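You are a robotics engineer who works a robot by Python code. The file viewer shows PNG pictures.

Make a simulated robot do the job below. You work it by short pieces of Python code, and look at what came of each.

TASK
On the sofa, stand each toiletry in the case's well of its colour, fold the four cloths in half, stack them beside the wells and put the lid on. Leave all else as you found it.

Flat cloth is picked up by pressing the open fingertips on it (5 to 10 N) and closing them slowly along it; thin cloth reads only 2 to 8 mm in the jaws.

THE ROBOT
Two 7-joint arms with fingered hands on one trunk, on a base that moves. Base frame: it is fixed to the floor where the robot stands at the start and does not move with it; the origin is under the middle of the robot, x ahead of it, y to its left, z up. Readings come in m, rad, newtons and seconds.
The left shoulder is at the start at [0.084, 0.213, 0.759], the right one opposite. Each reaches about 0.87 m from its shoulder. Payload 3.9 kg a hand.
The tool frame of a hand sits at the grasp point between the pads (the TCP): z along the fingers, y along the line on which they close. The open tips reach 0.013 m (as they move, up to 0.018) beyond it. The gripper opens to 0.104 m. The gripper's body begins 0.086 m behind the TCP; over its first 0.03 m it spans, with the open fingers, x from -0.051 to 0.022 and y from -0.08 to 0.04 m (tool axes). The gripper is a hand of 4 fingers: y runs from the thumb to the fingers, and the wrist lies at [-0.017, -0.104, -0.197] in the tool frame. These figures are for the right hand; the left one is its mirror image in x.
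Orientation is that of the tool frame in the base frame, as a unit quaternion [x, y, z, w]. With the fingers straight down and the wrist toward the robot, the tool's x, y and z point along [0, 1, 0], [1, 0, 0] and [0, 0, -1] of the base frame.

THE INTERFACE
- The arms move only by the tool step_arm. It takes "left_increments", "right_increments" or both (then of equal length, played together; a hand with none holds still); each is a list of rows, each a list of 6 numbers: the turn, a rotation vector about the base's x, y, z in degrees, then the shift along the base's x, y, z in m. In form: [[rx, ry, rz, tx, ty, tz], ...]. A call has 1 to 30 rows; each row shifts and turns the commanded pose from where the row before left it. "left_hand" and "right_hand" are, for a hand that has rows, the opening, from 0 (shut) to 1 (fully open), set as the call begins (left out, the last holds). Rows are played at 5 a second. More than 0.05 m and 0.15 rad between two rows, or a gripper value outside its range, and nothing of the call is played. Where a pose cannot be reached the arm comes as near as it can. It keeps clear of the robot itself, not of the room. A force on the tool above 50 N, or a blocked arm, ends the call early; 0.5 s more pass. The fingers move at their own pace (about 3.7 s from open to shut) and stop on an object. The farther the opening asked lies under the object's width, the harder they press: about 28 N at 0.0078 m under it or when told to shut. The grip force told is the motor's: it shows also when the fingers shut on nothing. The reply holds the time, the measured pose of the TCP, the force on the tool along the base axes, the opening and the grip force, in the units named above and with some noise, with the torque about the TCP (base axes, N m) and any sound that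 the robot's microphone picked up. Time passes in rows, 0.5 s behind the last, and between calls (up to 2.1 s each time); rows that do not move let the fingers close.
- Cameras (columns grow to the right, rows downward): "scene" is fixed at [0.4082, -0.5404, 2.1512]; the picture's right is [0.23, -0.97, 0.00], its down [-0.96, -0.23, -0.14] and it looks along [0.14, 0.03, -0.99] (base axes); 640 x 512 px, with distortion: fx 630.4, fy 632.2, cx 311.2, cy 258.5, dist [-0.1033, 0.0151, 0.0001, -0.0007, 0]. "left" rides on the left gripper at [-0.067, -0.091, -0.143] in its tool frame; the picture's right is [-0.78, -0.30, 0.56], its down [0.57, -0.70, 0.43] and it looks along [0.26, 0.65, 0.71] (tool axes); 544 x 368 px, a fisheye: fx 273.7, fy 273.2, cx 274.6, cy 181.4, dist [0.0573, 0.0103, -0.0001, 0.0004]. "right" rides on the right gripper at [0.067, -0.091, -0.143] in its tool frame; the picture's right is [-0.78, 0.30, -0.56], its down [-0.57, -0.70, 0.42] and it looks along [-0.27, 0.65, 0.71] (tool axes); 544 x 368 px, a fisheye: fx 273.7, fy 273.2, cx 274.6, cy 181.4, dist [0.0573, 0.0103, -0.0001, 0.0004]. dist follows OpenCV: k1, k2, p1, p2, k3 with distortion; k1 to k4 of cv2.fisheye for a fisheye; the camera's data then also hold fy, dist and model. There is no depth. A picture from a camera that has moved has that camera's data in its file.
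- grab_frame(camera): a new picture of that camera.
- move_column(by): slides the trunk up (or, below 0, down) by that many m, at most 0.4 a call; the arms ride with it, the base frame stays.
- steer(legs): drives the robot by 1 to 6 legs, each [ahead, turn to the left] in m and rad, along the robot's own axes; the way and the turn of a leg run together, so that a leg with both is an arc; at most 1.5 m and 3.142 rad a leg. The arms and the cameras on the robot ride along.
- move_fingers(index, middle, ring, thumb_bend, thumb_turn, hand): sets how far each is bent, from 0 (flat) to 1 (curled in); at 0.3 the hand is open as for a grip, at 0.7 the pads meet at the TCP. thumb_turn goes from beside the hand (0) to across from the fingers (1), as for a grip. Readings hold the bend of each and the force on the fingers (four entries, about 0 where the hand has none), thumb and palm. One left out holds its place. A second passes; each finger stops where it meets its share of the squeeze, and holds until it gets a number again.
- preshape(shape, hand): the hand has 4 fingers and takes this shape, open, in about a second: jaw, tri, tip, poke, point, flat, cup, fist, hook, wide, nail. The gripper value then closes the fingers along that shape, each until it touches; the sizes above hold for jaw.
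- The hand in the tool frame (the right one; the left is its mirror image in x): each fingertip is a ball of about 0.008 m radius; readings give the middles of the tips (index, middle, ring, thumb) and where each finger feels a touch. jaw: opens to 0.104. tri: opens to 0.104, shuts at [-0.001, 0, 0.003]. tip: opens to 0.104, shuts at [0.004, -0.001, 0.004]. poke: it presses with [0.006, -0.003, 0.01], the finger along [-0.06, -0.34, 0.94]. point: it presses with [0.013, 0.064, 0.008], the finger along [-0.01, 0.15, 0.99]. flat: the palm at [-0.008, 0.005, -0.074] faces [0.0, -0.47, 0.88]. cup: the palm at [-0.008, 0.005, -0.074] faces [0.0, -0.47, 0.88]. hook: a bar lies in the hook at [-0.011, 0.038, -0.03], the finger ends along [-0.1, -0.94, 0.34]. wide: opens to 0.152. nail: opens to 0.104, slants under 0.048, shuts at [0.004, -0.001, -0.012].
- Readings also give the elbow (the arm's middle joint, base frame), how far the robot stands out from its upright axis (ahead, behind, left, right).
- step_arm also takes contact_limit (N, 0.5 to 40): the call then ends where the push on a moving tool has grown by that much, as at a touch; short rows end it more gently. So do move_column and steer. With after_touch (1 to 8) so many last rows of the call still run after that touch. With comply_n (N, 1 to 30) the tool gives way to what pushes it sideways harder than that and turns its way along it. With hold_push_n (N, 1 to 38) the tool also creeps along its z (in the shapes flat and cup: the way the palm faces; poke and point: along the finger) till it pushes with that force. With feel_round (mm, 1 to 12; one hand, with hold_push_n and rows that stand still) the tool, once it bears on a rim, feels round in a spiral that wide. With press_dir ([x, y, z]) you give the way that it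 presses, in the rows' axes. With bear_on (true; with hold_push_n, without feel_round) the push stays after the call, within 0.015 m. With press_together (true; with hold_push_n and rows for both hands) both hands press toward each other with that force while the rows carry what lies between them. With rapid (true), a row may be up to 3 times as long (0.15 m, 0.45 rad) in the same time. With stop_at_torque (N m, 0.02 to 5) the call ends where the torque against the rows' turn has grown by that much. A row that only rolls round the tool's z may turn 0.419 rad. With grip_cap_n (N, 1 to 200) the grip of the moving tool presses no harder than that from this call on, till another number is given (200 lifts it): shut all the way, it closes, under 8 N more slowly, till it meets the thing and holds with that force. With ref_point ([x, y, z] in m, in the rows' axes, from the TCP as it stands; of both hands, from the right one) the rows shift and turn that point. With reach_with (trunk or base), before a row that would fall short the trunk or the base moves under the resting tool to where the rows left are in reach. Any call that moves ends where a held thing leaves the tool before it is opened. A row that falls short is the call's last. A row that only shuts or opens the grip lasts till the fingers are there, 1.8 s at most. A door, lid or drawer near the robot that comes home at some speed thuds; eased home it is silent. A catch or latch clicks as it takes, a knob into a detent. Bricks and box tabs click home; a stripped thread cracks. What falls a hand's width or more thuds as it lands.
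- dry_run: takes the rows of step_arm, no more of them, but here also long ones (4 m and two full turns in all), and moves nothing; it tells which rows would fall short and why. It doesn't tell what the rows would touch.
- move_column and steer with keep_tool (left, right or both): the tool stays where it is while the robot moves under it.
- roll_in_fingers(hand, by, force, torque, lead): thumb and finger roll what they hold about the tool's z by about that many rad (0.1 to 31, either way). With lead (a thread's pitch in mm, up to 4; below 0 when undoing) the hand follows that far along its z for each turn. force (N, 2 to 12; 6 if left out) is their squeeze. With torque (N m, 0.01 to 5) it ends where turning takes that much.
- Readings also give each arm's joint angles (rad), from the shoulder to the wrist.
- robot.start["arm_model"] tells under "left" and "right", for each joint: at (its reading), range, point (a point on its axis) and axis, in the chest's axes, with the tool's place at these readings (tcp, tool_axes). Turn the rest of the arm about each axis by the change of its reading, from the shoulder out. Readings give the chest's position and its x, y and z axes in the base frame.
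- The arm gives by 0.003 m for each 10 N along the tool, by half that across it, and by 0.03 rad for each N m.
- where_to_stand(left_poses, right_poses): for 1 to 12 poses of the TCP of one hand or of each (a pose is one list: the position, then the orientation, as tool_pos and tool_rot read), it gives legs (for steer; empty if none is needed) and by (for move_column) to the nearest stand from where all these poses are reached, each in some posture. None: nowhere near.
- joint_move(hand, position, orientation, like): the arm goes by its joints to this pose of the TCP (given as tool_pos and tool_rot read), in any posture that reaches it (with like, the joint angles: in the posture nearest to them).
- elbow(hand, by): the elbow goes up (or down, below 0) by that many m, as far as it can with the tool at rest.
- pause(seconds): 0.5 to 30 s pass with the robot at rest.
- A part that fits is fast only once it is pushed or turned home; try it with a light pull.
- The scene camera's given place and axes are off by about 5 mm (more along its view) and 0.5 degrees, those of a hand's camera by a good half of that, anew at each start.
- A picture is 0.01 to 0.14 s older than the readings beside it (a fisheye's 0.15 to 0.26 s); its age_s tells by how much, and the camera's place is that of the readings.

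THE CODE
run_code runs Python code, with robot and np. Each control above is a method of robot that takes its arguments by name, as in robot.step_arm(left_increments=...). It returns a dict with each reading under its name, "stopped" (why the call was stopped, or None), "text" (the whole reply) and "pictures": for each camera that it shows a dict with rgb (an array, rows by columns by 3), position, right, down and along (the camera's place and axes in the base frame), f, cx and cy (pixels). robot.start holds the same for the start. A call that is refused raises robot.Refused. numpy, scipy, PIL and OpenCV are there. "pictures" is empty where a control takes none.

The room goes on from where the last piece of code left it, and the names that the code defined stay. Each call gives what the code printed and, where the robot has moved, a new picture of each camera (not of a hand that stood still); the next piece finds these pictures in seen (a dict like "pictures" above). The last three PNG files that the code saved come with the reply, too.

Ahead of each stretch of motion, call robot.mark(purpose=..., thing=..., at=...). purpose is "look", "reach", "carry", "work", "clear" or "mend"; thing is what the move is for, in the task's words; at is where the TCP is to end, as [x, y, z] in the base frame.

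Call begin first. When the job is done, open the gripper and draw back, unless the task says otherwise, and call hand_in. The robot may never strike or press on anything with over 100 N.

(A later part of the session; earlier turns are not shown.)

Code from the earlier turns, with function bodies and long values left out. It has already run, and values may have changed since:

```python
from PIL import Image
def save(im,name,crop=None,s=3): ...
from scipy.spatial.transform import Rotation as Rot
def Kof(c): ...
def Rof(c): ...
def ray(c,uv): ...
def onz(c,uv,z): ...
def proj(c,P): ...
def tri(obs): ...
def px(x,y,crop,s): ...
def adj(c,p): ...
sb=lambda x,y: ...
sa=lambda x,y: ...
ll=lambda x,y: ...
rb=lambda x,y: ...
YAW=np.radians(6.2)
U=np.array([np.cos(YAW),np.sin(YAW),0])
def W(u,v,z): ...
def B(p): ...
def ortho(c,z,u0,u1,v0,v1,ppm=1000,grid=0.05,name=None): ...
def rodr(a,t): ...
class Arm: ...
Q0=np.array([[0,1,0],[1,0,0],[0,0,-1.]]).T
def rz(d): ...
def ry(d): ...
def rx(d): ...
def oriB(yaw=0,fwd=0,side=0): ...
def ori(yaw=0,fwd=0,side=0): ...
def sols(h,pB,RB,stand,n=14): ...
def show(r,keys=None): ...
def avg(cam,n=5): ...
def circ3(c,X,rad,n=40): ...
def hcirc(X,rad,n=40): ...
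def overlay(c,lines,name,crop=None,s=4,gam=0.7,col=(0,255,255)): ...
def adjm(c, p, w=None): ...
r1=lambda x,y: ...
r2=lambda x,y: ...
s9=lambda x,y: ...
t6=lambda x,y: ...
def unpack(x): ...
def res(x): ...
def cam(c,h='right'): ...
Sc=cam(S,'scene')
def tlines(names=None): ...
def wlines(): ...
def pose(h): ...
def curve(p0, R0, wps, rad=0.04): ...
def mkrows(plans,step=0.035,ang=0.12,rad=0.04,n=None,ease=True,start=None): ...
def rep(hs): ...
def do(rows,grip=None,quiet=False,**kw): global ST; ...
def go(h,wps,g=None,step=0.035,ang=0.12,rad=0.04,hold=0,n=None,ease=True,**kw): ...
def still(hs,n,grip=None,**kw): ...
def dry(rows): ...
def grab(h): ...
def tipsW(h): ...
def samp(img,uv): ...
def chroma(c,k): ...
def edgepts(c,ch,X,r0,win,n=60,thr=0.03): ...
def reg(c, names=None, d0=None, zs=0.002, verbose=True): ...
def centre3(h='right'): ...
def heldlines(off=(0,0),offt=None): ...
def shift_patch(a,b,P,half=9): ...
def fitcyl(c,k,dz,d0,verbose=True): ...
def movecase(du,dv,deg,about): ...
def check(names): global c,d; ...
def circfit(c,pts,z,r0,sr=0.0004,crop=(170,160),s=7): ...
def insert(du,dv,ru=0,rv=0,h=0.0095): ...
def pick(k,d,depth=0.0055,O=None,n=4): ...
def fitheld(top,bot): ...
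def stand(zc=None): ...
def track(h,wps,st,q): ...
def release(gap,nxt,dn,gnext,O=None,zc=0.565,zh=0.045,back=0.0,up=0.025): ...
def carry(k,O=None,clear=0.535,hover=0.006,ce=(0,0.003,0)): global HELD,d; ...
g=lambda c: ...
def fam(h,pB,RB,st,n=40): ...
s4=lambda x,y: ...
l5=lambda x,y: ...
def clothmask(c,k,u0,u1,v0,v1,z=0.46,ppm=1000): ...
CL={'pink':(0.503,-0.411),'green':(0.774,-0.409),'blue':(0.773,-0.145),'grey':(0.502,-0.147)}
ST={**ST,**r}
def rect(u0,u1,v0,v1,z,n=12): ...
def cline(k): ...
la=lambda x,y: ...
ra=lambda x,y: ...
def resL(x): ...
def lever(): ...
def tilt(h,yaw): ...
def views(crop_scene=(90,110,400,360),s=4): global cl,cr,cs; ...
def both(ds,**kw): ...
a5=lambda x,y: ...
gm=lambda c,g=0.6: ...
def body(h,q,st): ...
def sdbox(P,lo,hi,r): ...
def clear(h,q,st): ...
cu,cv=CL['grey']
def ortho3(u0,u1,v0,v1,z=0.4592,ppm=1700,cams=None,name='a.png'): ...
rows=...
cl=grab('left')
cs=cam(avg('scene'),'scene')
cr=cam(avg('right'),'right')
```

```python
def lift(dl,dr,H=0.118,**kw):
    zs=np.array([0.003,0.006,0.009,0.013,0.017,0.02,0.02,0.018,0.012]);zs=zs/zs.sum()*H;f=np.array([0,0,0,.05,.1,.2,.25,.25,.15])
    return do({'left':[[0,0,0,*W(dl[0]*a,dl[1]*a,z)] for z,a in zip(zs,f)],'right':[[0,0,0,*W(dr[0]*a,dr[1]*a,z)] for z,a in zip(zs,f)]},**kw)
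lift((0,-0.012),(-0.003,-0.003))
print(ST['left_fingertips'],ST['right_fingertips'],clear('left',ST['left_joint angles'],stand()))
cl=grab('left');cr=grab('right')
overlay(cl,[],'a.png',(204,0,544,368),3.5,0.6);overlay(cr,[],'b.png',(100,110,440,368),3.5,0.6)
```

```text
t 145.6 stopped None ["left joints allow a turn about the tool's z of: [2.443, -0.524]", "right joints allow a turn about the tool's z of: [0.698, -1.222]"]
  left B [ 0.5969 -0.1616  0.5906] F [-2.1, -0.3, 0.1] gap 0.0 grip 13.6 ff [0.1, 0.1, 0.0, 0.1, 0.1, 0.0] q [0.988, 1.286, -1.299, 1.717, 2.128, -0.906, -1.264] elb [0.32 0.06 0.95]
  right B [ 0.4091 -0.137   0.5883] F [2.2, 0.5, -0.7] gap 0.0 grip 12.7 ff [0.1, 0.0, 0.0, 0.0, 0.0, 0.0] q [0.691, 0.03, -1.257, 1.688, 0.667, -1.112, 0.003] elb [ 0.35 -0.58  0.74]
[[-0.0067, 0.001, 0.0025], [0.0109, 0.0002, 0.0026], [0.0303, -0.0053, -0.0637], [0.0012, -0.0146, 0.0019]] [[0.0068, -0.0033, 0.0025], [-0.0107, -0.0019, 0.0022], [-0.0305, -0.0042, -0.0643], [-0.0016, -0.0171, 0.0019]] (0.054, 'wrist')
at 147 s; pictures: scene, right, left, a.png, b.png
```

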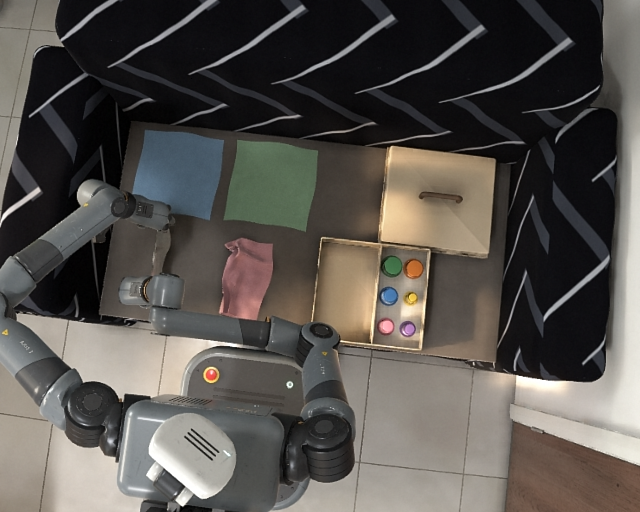

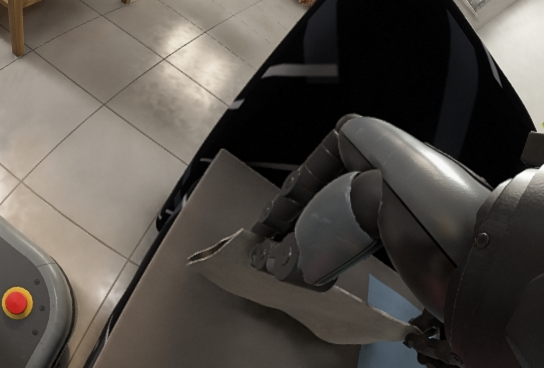

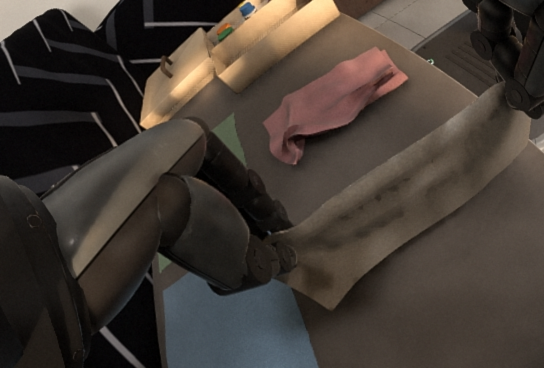

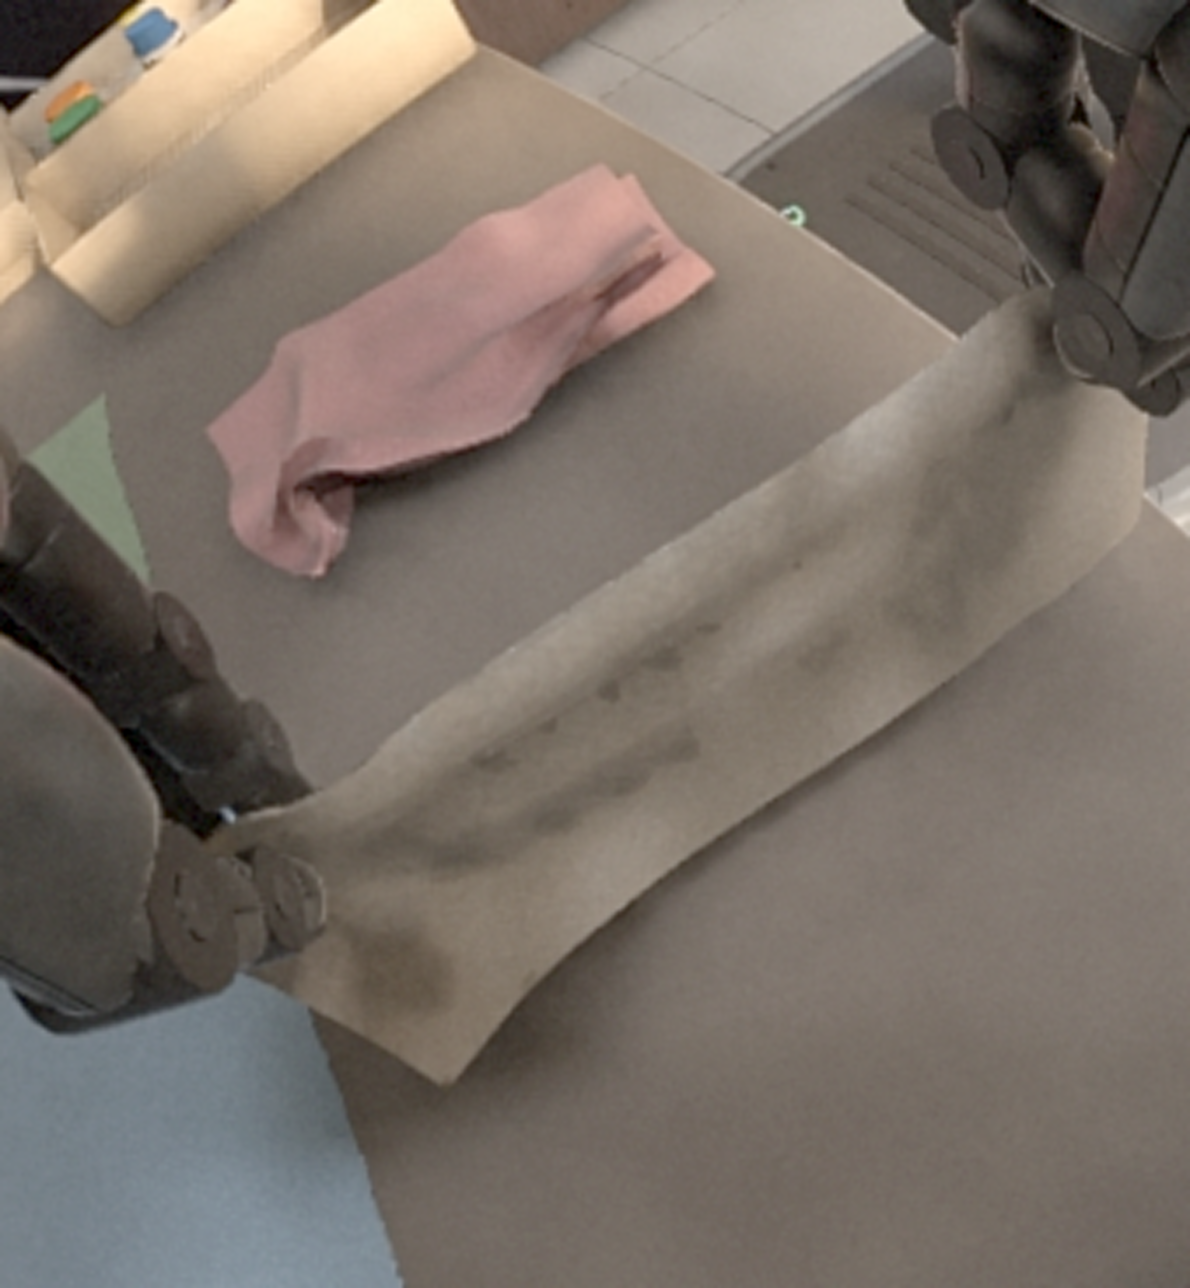

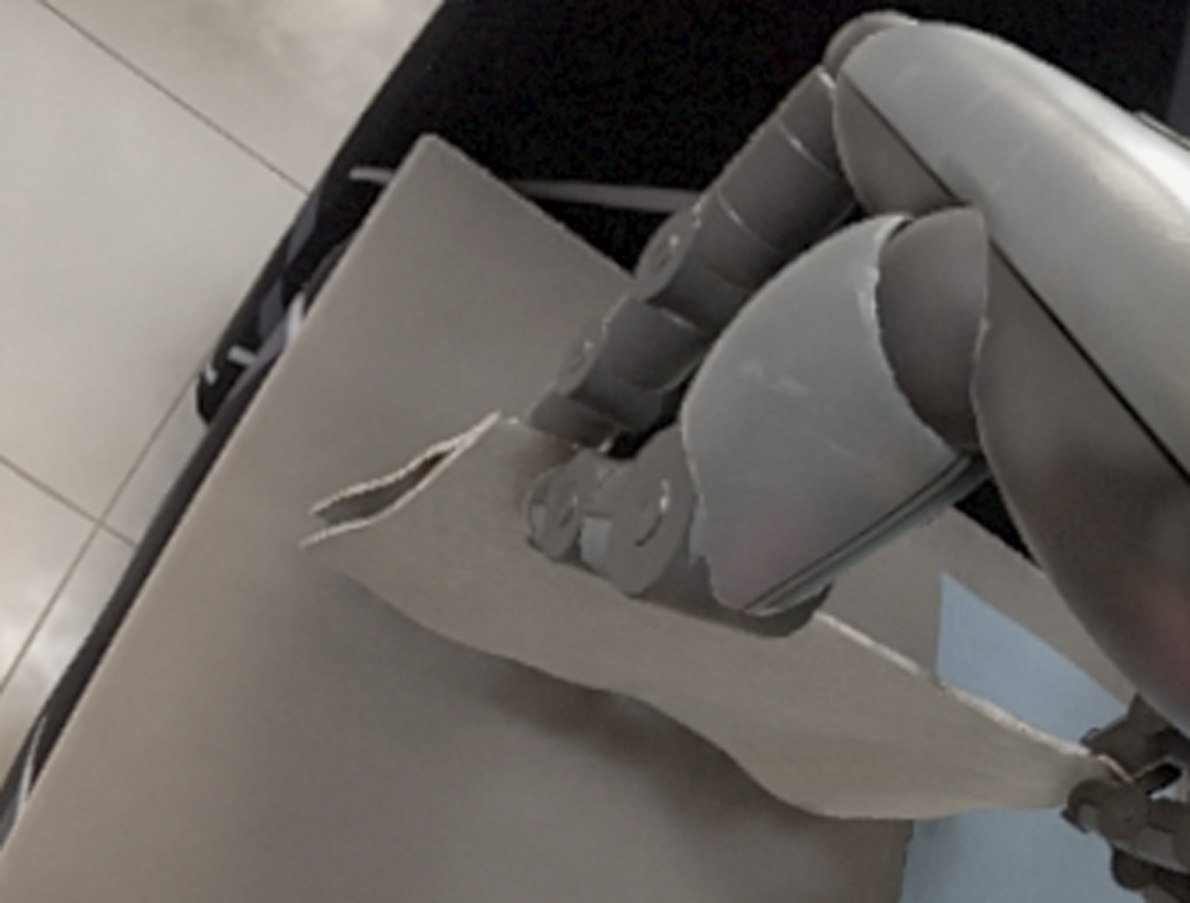

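```python
def laypath(path,ease_u=0.002,base=None):
    # path: list of (dv, z above start-of-pinch height, lean), applied to both hands from their present poses
    P={h:pose(h) for h in('left','right')};plans={}
    for h,(p,Rm) in P.items():
        pb=B(p);w=[]
        for i,(du,dv,z,lean) in enumerate(path):
            w.append((W(pb[0]+du+(ease_u if h=='right' else 0),pb[1]+dv,Z0[h]+z),Rot.from_rotvec(np.radians(lean)*U).as_matrix()@Rm))
        plans[h]=w
    return plans
Z0={'left':0.475,'right':0.473}
rows=mkrows(laypath([(0,-0.008,0.085,8),(0,-0.06,0.04,15),(0,-0.103,0.012,18)]),step=0.014,ang=0.07)
dry(rows)
do(rows)
def letgo(sgn,gap=0.028,out=0.035,up=0.08,lean=0,**kw):
    both([(0,0,0),(0,0.002*sgn,0),(0,0.003*sgn,0),(0,0.003*sgn,0),(0,0.003*sgn,0.001),(0,0.003*sgn,0.002)],grip={'left':gap/0.104,'right':gap/0.104},quiet=True)
    plans={}
    for h in('left','right'):
        p,Rm=pose(h);plans[h]=[(p+W(0,sgn*out*0.45,0.02),Rm),(p+W(0,sgn*out,up),Rot.from_rotvec(np.radians(lean)*U).as_matrix()@Rm)]
    do(mkrows(plans,step=0.018,ang=0.1))
robot.mark(purpose='clear',thing='grey cloth',at=list(W(0.503,-0.31,0.57)))
letgo(-1,lean=-15)
cs=cam(avg('scene'),'scene');cl=grab('left');cr=grab('right')
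ortho3(0.36,0.66,-0.46,-0.12,0.463,1450,cams=(cs,cl,cr))
overlay(cl,[],'b.png',(204,0,544,368),3,0.6);overlay(cr,[],'c.png',(100,60,440,368),3,0.6)
```

```text
every row is in reach
left fingertips at the last pose, as now bent (base frame): [[0.616, -0.199, 0.484], [0.634, -0.197, 0.483], [0.655, -0.21, 0.549], [0.623, -0.183, 0.489]]
right fingertips at the last pose, as now bent (base frame): [[0.429, -0.198, 0.482], [0.445, -0.194, 0.481], [0.467, -0.215, 0.544], [0.438, -0.21, 0.477]]
t 152.0 stopped None ["left joints allow a turn about the tool's z of: [2.443, -1.396]", "right joints allow a turn about the tool's z of: [1.047, -1.396]"]
  left B [ 0.5975 -0.2644  0.4869] F [-1.8, -0.1, 0.1] gap 0.0 grip 13.0 ff [0.0, 0.1, 0.0, 0.0, 0.0, 0.1] q [1.091, 0.869, -1.595, 1.63, 1.529, -0.775, -0.66] elb [ 0.4  -0.02  0.89]
  right B [ 0.4108 -0.2401  0.4843] F [2.4, 0.3, -0.5] gap 0.0 grip 13.2 ff [0.1, 0.0, 0.0, 0.0, 0.1, 0.0] q [0.44, 0.457, -1.312, 1.808, 0.848, -0.52, -0.386] elb [ 0.29 -0.72  0.72]
t 156.1 stopped None ["left joints allow a turn about the tool's z of: [2.618, -1.396]", "right joints allow a turn about the tool's z of: [1.92, -1.396]"]
  left B [ 0.5978 -0.3134  0.5698] F [0.2, 0.0, 0.0] gap 0.0281 grip 0.1 ff [0.0, 0.0, 0.0, 0.1, 0.0, 0.1] q [1.091, 0.993, -1.421, 1.785, 1.756, -0.745, -0.775] elb [0.38 0.01 0.92]
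  right B [ 0.4111 -0.2887  0.568 ] F [0.1, 0.2, -0.7] gap 0.0267 grip 0.1 ff [0.1, 0.0, 0.0, 0.1, 0.0, 0.0] q [0.539, 0.564, -1.244, 2.122, 0.737, -0.972, -0.093] elb [ 0.32 -0.74  0.75]
at 156 s; pictures: scene, right, left, a.png, b.png, c.png
```

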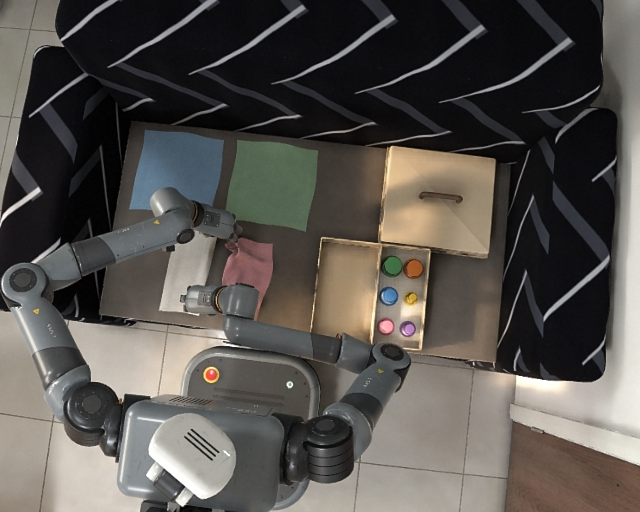

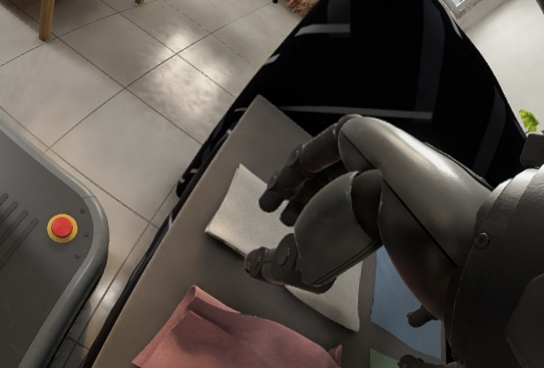

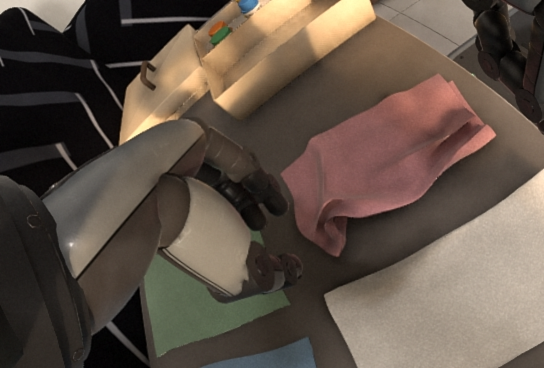

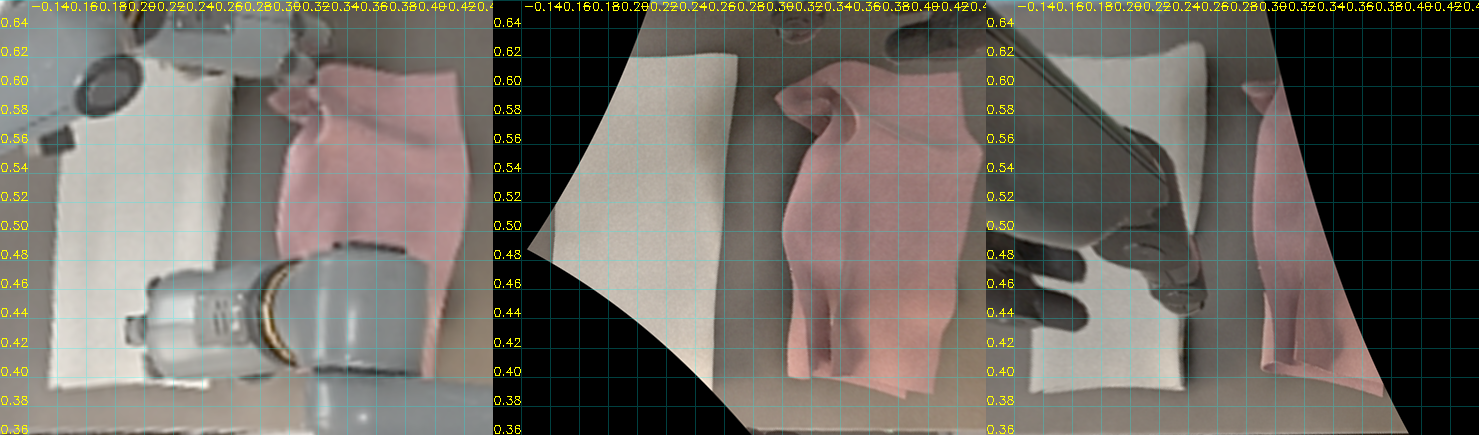

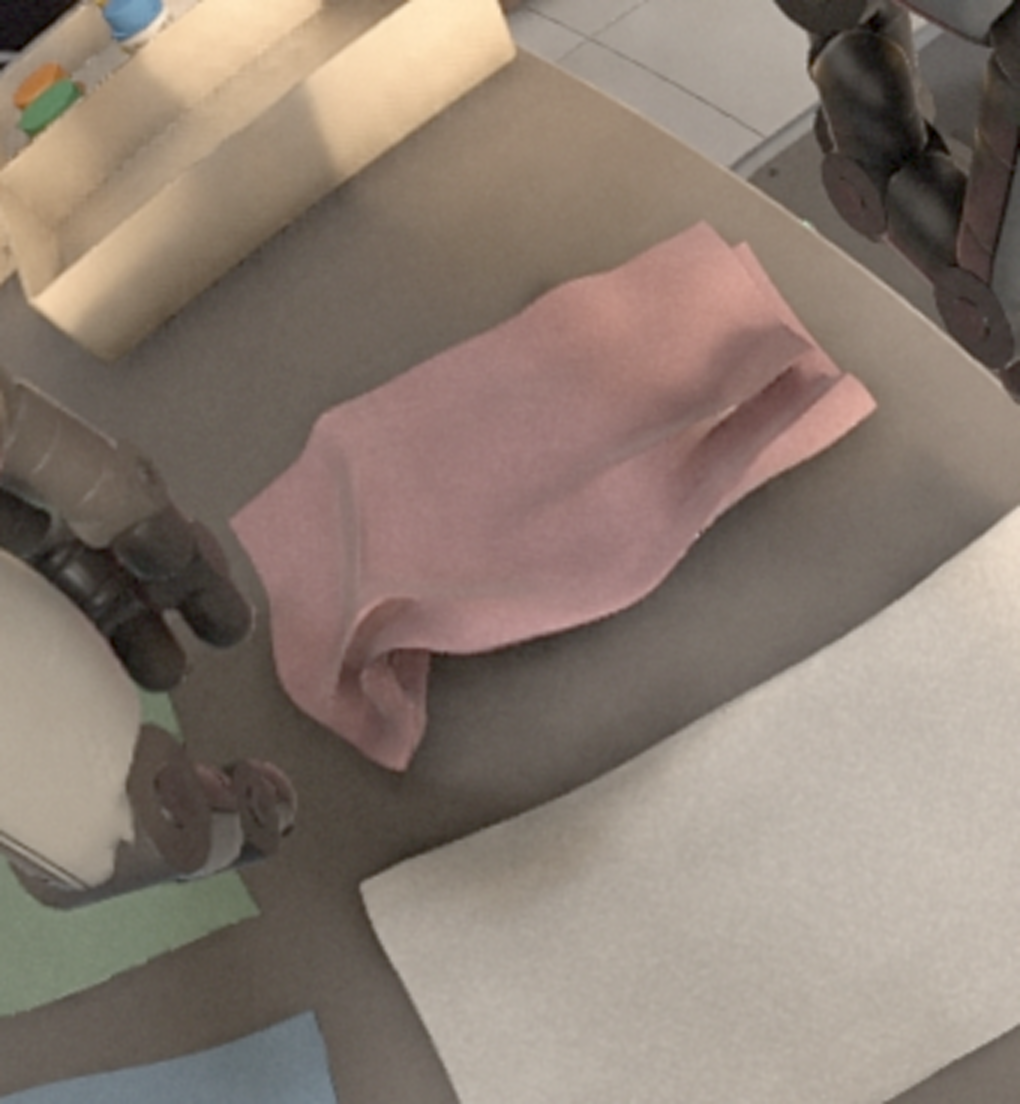

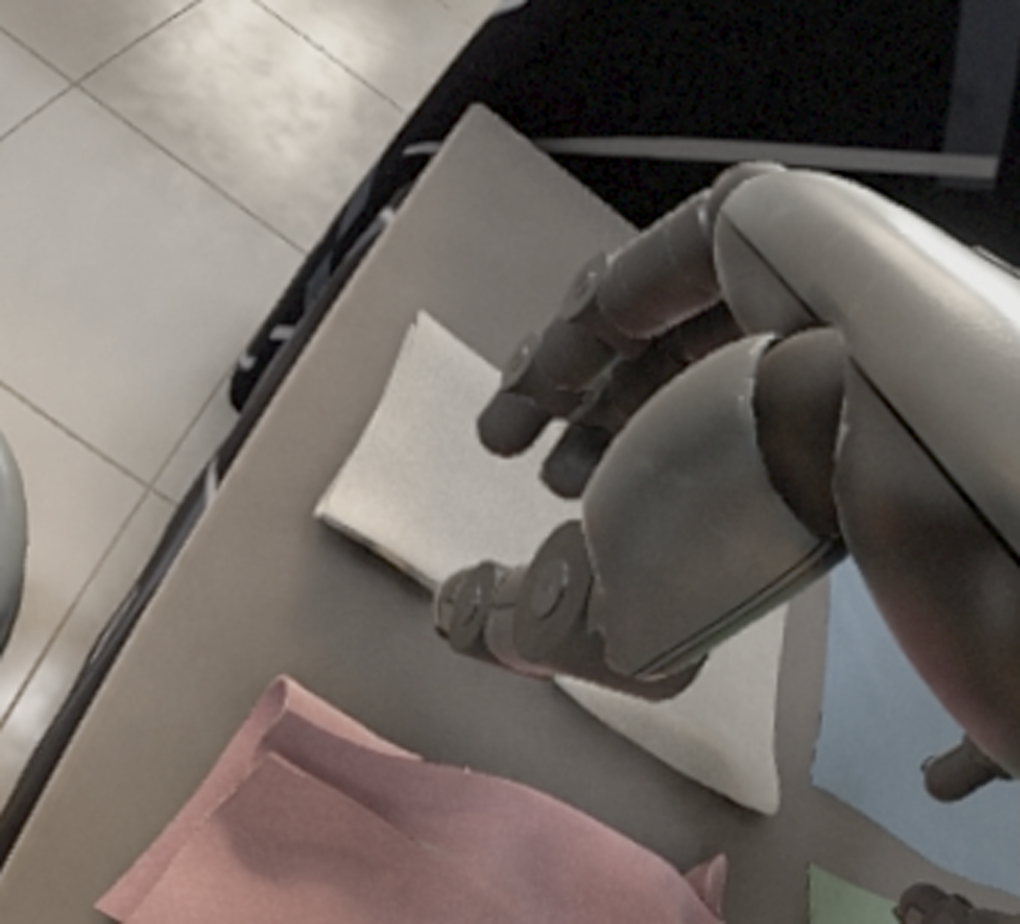

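```python
def oriT(h,fwd,side=0,yaw=0):
    # tilt about the thumb-index line, so that these two tips stay level
    s=-1 if h=='left' else 1
    k=min(1,abs(fwd)/8)*np.sign(fwd)
    return rz(yaw)@rx(side)@ry(-fwd)@rz(s*(90-7.6*k))@Q0
for h in('left','right'):
    sx=-1 if h=='left' else 1
    print(h,(oriT(h,28)@np.array([[0.0095*sx,0.032,0.0037],[-0.011*sx,0.032,0.0037],[0,-0.032,0.003],[0.007*sx,0,0.0025],[0,-0.016,0.0026]]).T).T.round(4).tolist())
def best(h,p,RB,st,seed):
    q,e,el=track(h,[(p,RB)],st,seed)[0]
    return q,e,el
seedL=[1.3,0.45,-1.2,0.9,1.8,-0.8,-1.1];seedR=[1.2,0.4,-1.2,1.2,1.3,-0.9,-0.6];seedR2=[0.2,1.2,-0.6,2.1,1.2,-0.9,-0.7]
for zc in(0.68,0.74,0.80,0.86):
    st=stand(zc);print(zc)
    for n,h,p,tl in[('green far','left',(0.862,-0.412,0.475),(20,25,30,35)),('blue far','left',(0.862,-0.147,0.475),(20,25,30,35)),('green far up','left',(0.86,-0.45,0.595),(20,25,30,35)),('green near','right',(0.682,-0.40,0.475),(0,)),('blue near','right',(0.682,-0.135,0.475),(0,8,15,20))]:
        print('  ',n,[(t,round(float(q[3]),2) if e<1e-3 else 'x') for t in tl for q,e,el in[best(h,p,oriT(h,t),st,seedL if h=='left' else seedR)]])
    for n,p,sd in[('pre case',(0.41,-0.5,0.62),0),('over case',(0.41,-0.6,0.60),10),('in case',(0.41,-0.66,0.50),15)]:
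        print('  ',n,[(t,round(float(q[3]),2) if e<1e-3 else 'x') for t in(0,-10,-20) for q,e,el in[best('right',p,oriT('right',t,sd),st,seedR2)]])
```

```text
left [[-0.0028, -0.033, -0.0057], [0.0151, -0.0303, 0.0038], [-0.0023, 0.0317, -0.0046], [-0.005, -0.0009, -0.0055], [-0.0006, 0.0159, -0.0033]]
right [[-0.0028, 0.033, -0.0057], [0.0151, 0.0303, 0.0038], [-0.0023, -0.0317, -0.0046], [-0.005, 0.0009, -0.0055], [-0.0006, -0.0159, -0.0033]]
0.68
   green far [(20, 0.63), (25, 0.87), (30, 1.03), (35, 1.15)]
   blue far [(20, 0.47), (25, 0.8), (30, 0.97), (35, 1.09)]
   green far up [(20, 'x'), (25, 0.74), (30, 0.95), (35, 1.1)]
   green near [(0, 1.53)]
   blue near [(0, 'x'), (8, 0.98), (15, 1.13), (20, 1.22)]
   pre case [(0, 'x'), (-10, 2.41), (-20, 2.3)]
   over case [(0, 2.44), (-10, 2.27), (-20, 2.2)]
   in case [(0, 2.34), (-10, 2.17), (-20, 2.09)]
0.74
   green far [(20, 0.36), (25, 0.78), (30, 0.95), (35, 1.07)]
   blue far [(20, 'x'), (25, 0.69), (30, 0.88), (35, 1.01)]
   green far up [(20, 0.42), (25, 0.81), (30, 0.99), (35, 1.12)]
   green near [(0, 1.5)]
   blue near [(0, 'x'), (8, 0.91), (15, 1.07), (20, 1.15)]
   pre case [(0, 'x'), (-10, 2.47), (-20, 2.36)]
   over case [(0, 2.49), (-10, 2.33), (-20, 2.24)]
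   in case [(0, 2.3), (-10, 2.17), (-20, 2.08)]
0.8
   green far [(20, 'x'), (25, 0.49), (30, 0.78), (35, 0.93)]
   blue far [(20, 'x'), (25, 'x'), (30, 0.69), (35, 0.85)]
   green far up [(20, 0.36), (25, 0.79), (30, 0.96), (35, 1.09)]
   green near [(0, 1.42)]
   blue near [(0, 'x'), (8, 0.77), (15, 0.95), (20, 1.04)]
   pre case [(0, 'x'), (-10, 2.5), (-20, 2.38)]
   over case [(0, 2.49), (-10, 2.34), (-20, 2.25)]
   in case [(0, 2.24), (-10, 2.13), (-20, 2.03)]
0.86
   green far [(20, 'x'), (25, 'x'), (30, 'x'), (35, 0.62)]
   blue far [(20, 'x'), (25, 'x'), (30, 'x'), (35, 0.47)]
   green far up [(20, 'x'), (25, 0.66), (30, 0.87), (35, 1.01)]
   green near [(0, 1.3)]
   blue near [(0, 'x'), (8, 'x'), (15, 0.74), (20, 0.85)]
   pre case [(0, 'x'), (-10, 2.49), (-20, 2.36)]
   over case [(0, 2.46), (-10, 2.33), (-20, 2.22)]
   in case [(0, 2.17), (-10, 2.05), (-20, 1.93)]
at 156 s; pictures: none, as the robot has not moved
```

```python
def oT(h,fwd,side=0,yaw=0): return rz(np.degrees(YAW))@oriT(h,fwd,side,yaw)
cu,cv=CL['green']
robot.mark(purpose='reach',thing='green cloth',at=list(W(cu,cv,0.475)))
rows=mkrows({'left':[(W(0.775,-0.412,0.57),oT('left',25,-1.3))],'right':[(W(0.59,-0.402,0.565),oT('right',0,0.3))]})
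do(rows,{'left':0.47,'right':0.47})
r=robot.move_column(by=-0.21,keep_tool='both');ST={**ST,**r};print(r['stopped'],r['chest position']);rep(['left','right'])
print(clear('left',ST['left_joint angles'],stand()))
rows=mkrows({'left':[(W(0.85,-0.412,0.555),None),(W(0.862,-0.412,0.52),None)],'right':[(W(0.67,-0.402,0.55),None),(W(0.682,-0.402,0.515),None)]},step=0.03)
dry(rows)
do(rows)
print(clear('left',ST['left_joint angles'],stand()))
cl=grab('left');cr=grab('right')
ortho3(0.62,0.93,-0.55,-0.26)
```

```text
t 158.2 stopped None ["left joints allow a turn about the tool's z of: [0.698, 0.0]", "right joints allow a turn about the tool's z of: [2.618, -1.222]"]
  left B [ 0.7756 -0.4121  0.5698] F [-0.2, -0.6, 0.5] gap 0.0475 grip 0.0 ff [0.1, 0.0, 0.0, 0.1, 0.0, 0.0] q [1.147, 0.553, -1.426, 1.232, 1.471, -0.401, -0.747] elb [ 0.43 -0.1   0.88]
  right B [ 0.5896 -0.402   0.5655] F [0.0, 0.4, -0.5] gap 0.047 grip 0.1 ff [0.0, 0.1, 0.1, 0.0, 0.0, 0.0] q [0.756, 0.703, -1.026, 1.744, 1.37, -0.983, -0.625] elb [ 0.37 -0.76  0.81]
None [0.1265, -0.3909, 0.7523]
  left B [ 0.7753 -0.4121  0.5701] F [0.1, -0.5, 0.2] gap 0.0475 grip 0.0 ff [0.0, 0.1, 0.0, 0.0, 0.0, 0.0] q [1.412, 0.799, -1.302, 1.536, 1.555, -0.679, -0.56] elb [ 0.44 -0.06  0.77]
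  right B [ 0.5891 -0.402   0.5649] F [0.1, 0.2, -0.5] gap 0.047 grip 0.1 ff [0.0, 0.1, 0.0, 0.0, 0.0, 0.1] q [0.986, 0.84, -0.782, 1.967, 1.604, -1.265, -0.384] elb [ 0.4  -0.78  0.68]
(0.042, 'upper')
every row is in reach
left fingertips at the last pose, as now bent (base frame): [[0.902, -0.35, 0.514], [0.92, -0.345, 0.523], [0.904, -0.304, 0.58], [0.895, -0.284, 0.514]]
right fingertips at the last pose, as now bent (base frame): [[0.708, -0.295, 0.511], [0.729, -0.293, 0.511], [0.752, -0.33, 0.569], [0.725, -0.359, 0.512]]
t 163.5 stopped None ["left joints allow a turn about the tool's z of: [0.175, -0.175]", "right joints allow a turn about the tool's z of: [2.094, -1.047]"]
  left B [ 0.8622 -0.4117  0.519 ] F [0.3, -0.3, 0.1] gap 0.0475 grip 0.1 ff [0.1, 0.0, 0.1, 0.0, 0.1, 0.1] q [1.389, 0.414, -1.155, 0.829, 1.752, -0.78, -1.075] elb [ 0.46 -0.16  0.73]
  right B [ 0.6819 -0.4017  0.5146] F [0.2, 0.4, -0.5] gap 0.0473 grip 0.1 ff [0.1, 0.0, 0.0, 0.0, 0.0, 0.0] q [1.063, 0.644, -0.84, 1.51, 1.6, -1.265, -0.663] elb [ 0.43 -0.73  0.67]
(0.042, 'hand')
at 163 s; pictures: scene, right, left, a.png
```

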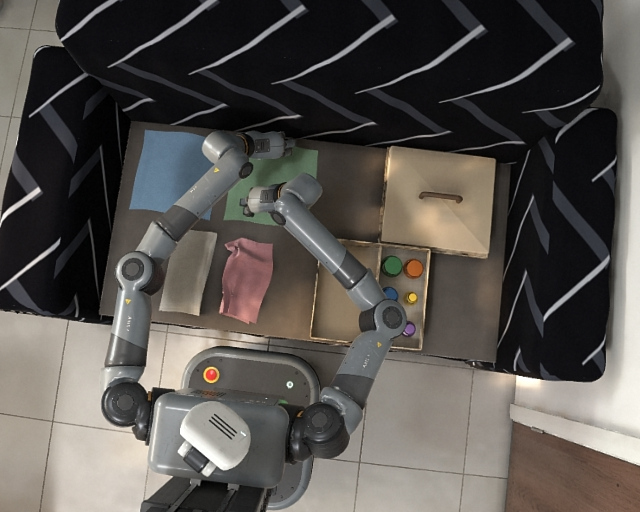

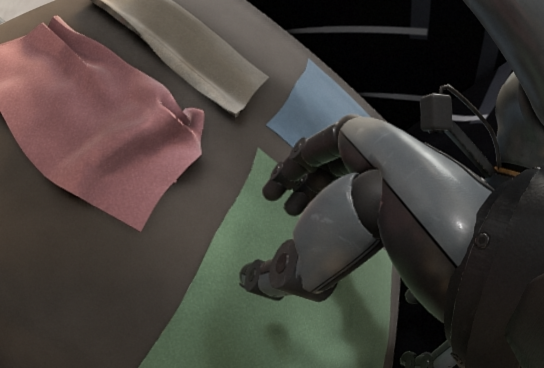

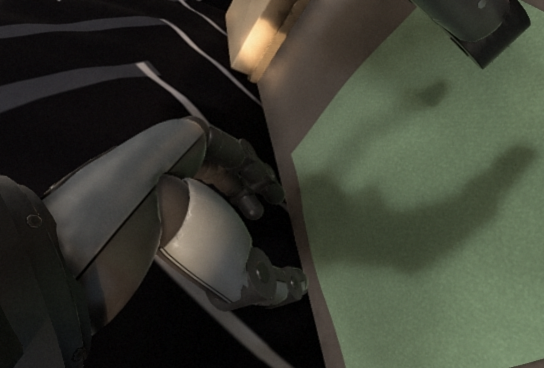

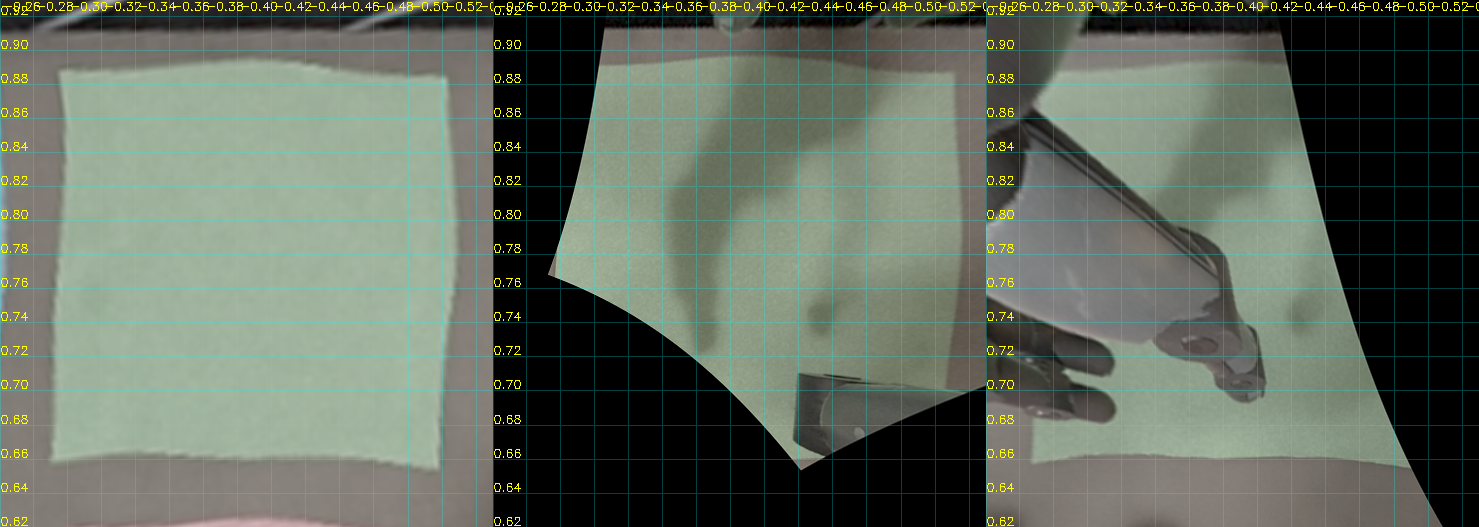

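```python
robot.mark(purpose='work',thing='green cloth',at=list(W(cu,cv,0.476)))
rows=mkrows({'left':[(W(0.867,-0.413,0.50),None),(W(0.867,-0.413,0.483),None)],'right':[(W(0.683,-0.401,0.497),None),(W(0.683,-0.401,0.478),None)]},step=0.018)
do(rows,quiet=True)
DOWN=[0,0,-1]
still(['left','right'],6,hold_push_n=6,press_dir=DOWN);lever()
print(B(tipsW('left')),B(tipsW('right')))
```

```text
t 166.4 stopped None ["left joints allow a turn about the tool's z of: [0.0, -0.175]", "right joints allow a turn about the tool's z of: [2.269, -0.873]"]
  left B [ 0.8668 -0.4138  0.477 ] F [-0.8, -1.1, 5.4] gap 0.0483 grip 0.0 ff [0.1, 0.0, 0.0, 0.0, 4.9, 0.0] q [1.356, 0.29, -1.105, 0.634, 1.758, -0.77, -1.216] elb [ 0.46 -0.2   0.71]
  right B [ 0.6829 -0.4007  0.4713] F [-0.1, 0.4, 5.8] gap 0.0491 grip 0.0 ff [0.1, 0.1, 0.0, 0.0, 0.1, 0.1] q [1.012, 0.607, -0.873, 1.466, 1.557, -1.213, -0.716] elb [ 0.42 -0.72  0.65]
lever v,u,Fz {'left': (0.05, 0.005, 5.4), 'right': (-0.028, 0.0, 5.8)}
[[ 0.864  -0.4476  0.4721]
 [ 0.883  -0.4447  0.4797]
 [ 0.8702 -0.402   0.538 ]
 [ 0.8655 -0.3815  0.4727]] [[ 0.6728 -0.3681  0.469 ]
 [ 0.6936 -0.3686  0.4676]
 [ 0.7132 -0.4083  0.5245]
 [ 0.6825 -0.4332  0.4691]]
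at 167 s; pictures: scene, right, left
```

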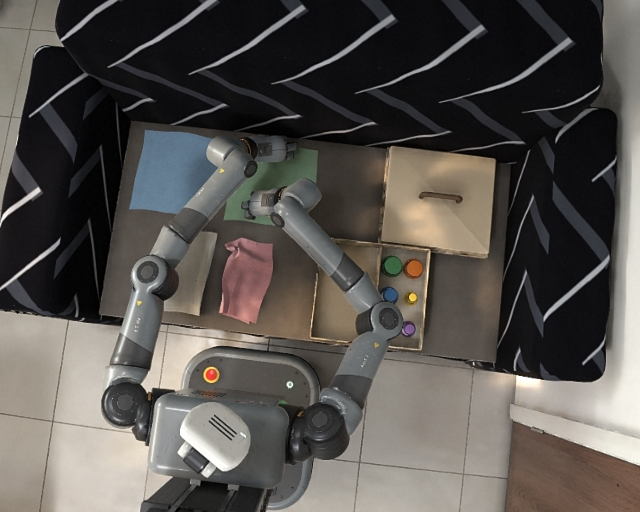

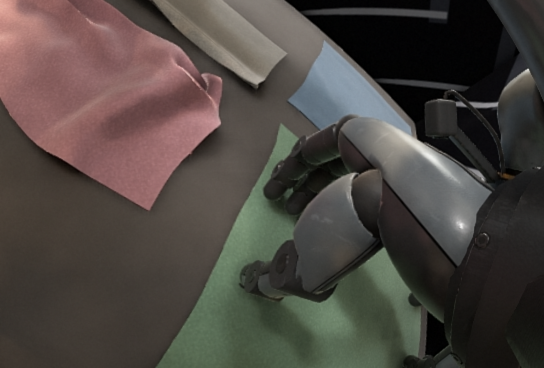

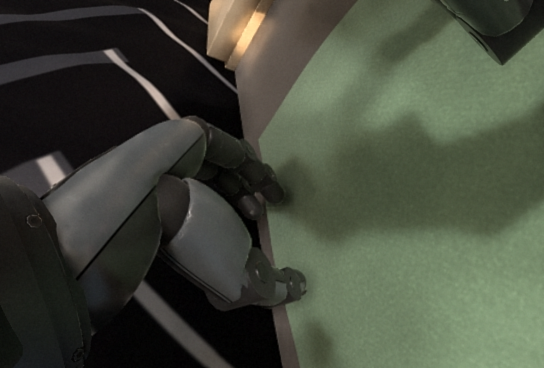

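```python
do({'left':[[*(1.2*U),0,0,-0.0005]]+[[0]*6]*3,'right':[[*(-0.4*U),0,0,-0.0005]]+[[0]*6]*3},hold_push_n=7,press_dir=DOWN);lever()
print(B(tipsW('left')),ST['left_ft_torque'])
```

```text
t 167.6 stopped None ["left joints allow a turn about the tool's z of: [0.0, -0.175]", "right joints allow a turn about the tool's z of: [2.269, -0.873]"]
  left B [ 0.8668 -0.4141  0.4769] F [0.7, -1.0, 7.5] gap 0.0494 grip 0.0 ff [2.2, 0.0, 0.0, 0.0, 3.8, 0.0] q [1.361, 0.281, -1.112, 0.625, 1.749, -0.773, -1.213] elb [ 0.46 -0.2   0.71]
  right B [ 0.6828 -0.4008  0.4711] F [0.4, 0.2, 5.4] gap 0.0491 grip 0.1 ff [0.0, 0.0, 0.1, 0.0, 0.0, 0.0] q [1.011, 0.609, -0.873, 1.47, 1.555, -1.21, -0.716] elb [ 0.42 -0.72  0.65]
lever v,u,Fz {'left': (0.018, -0.009, 7.5), 'right': (0.031, -0.013, 5.4)}
[[ 0.8641 -0.4479  0.4716]
 [ 0.883  -0.4451  0.4792]
 [ 0.8703 -0.4031  0.538 ]
 [ 0.8652 -0.3804  0.472 ]] [0.13, 0.08, -0.02]
at 168 s; pictures: scene
```

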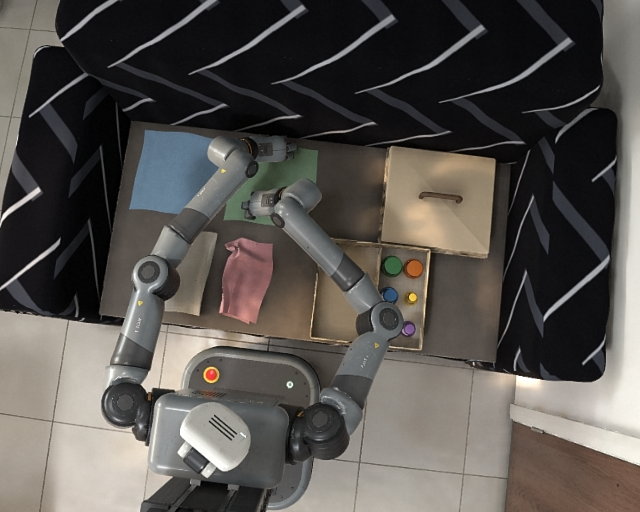

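```python
still(['left','right'],10,{'left':0,'right':0},hold_push_n=7,press_dir=DOWN,grip_cap_n=13)
lever();print(ST['left_fingertips'],ST['right_fingertips'])
cl=grab('left');cr=grab('right');cs=grab('scene')
overlay(cl,[],'b.png',(204,0,544,368),3,0.6);overlay(cr,[],'c.png',(100,110,440,368),3,0.6)
ortho3(0.62,0.93,-0.55,-0.26,cams=(cs,cl,cr))
```

```text
t 172.4 stopped None ["left joints allow a turn about the tool's z of: [0.0, -0.175]", "right joints allow a turn about the tool's z of: [2.269, -0.873]"]
  left B [ 0.8663 -0.4154  0.4784] F [-0.5, -2.7, 6.8] gap 0.0 grip 13.0 ff [0.0, 0.1, 0.0, 0.1, 0.1, 0.0] q [1.361, 0.283, -1.11, 0.63, 1.749, -0.775, -1.21] elb [ 0.46 -0.2   0.71]
  right B [ 0.6832 -0.4004  0.4705] F [0.5, 0.0, 7.1] gap 0.0076 grip 13.0 ff [0.1, 0.0, 0.1, 0.0, 0.1, 0.0] q [1.012, 0.604, -0.874, 1.464, 1.553, -1.213, -0.717] elb [ 0.42 -0.72  0.65]
lever v,u,Fz {'left': (0.01, -0.009, 6.8), 'right': (-0.003, -0.002, 7.1)}
[[-0.0065, 0.0064, 0.0049], [0.0114, -0.0007, 0.0039], [0.0304, -0.0052, -0.0654], [0.0013, -0.0043, 0.0039]] [[0.0085, 0.0115, 0.0016], [-0.0114, -0.0004, 0.0028], [-0.0296, -0.0047, -0.0653], [0.002, -0.0103, 0.0014]]
at 172 s; pictures: scene, right, left, b.png, c.png, a.png
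```

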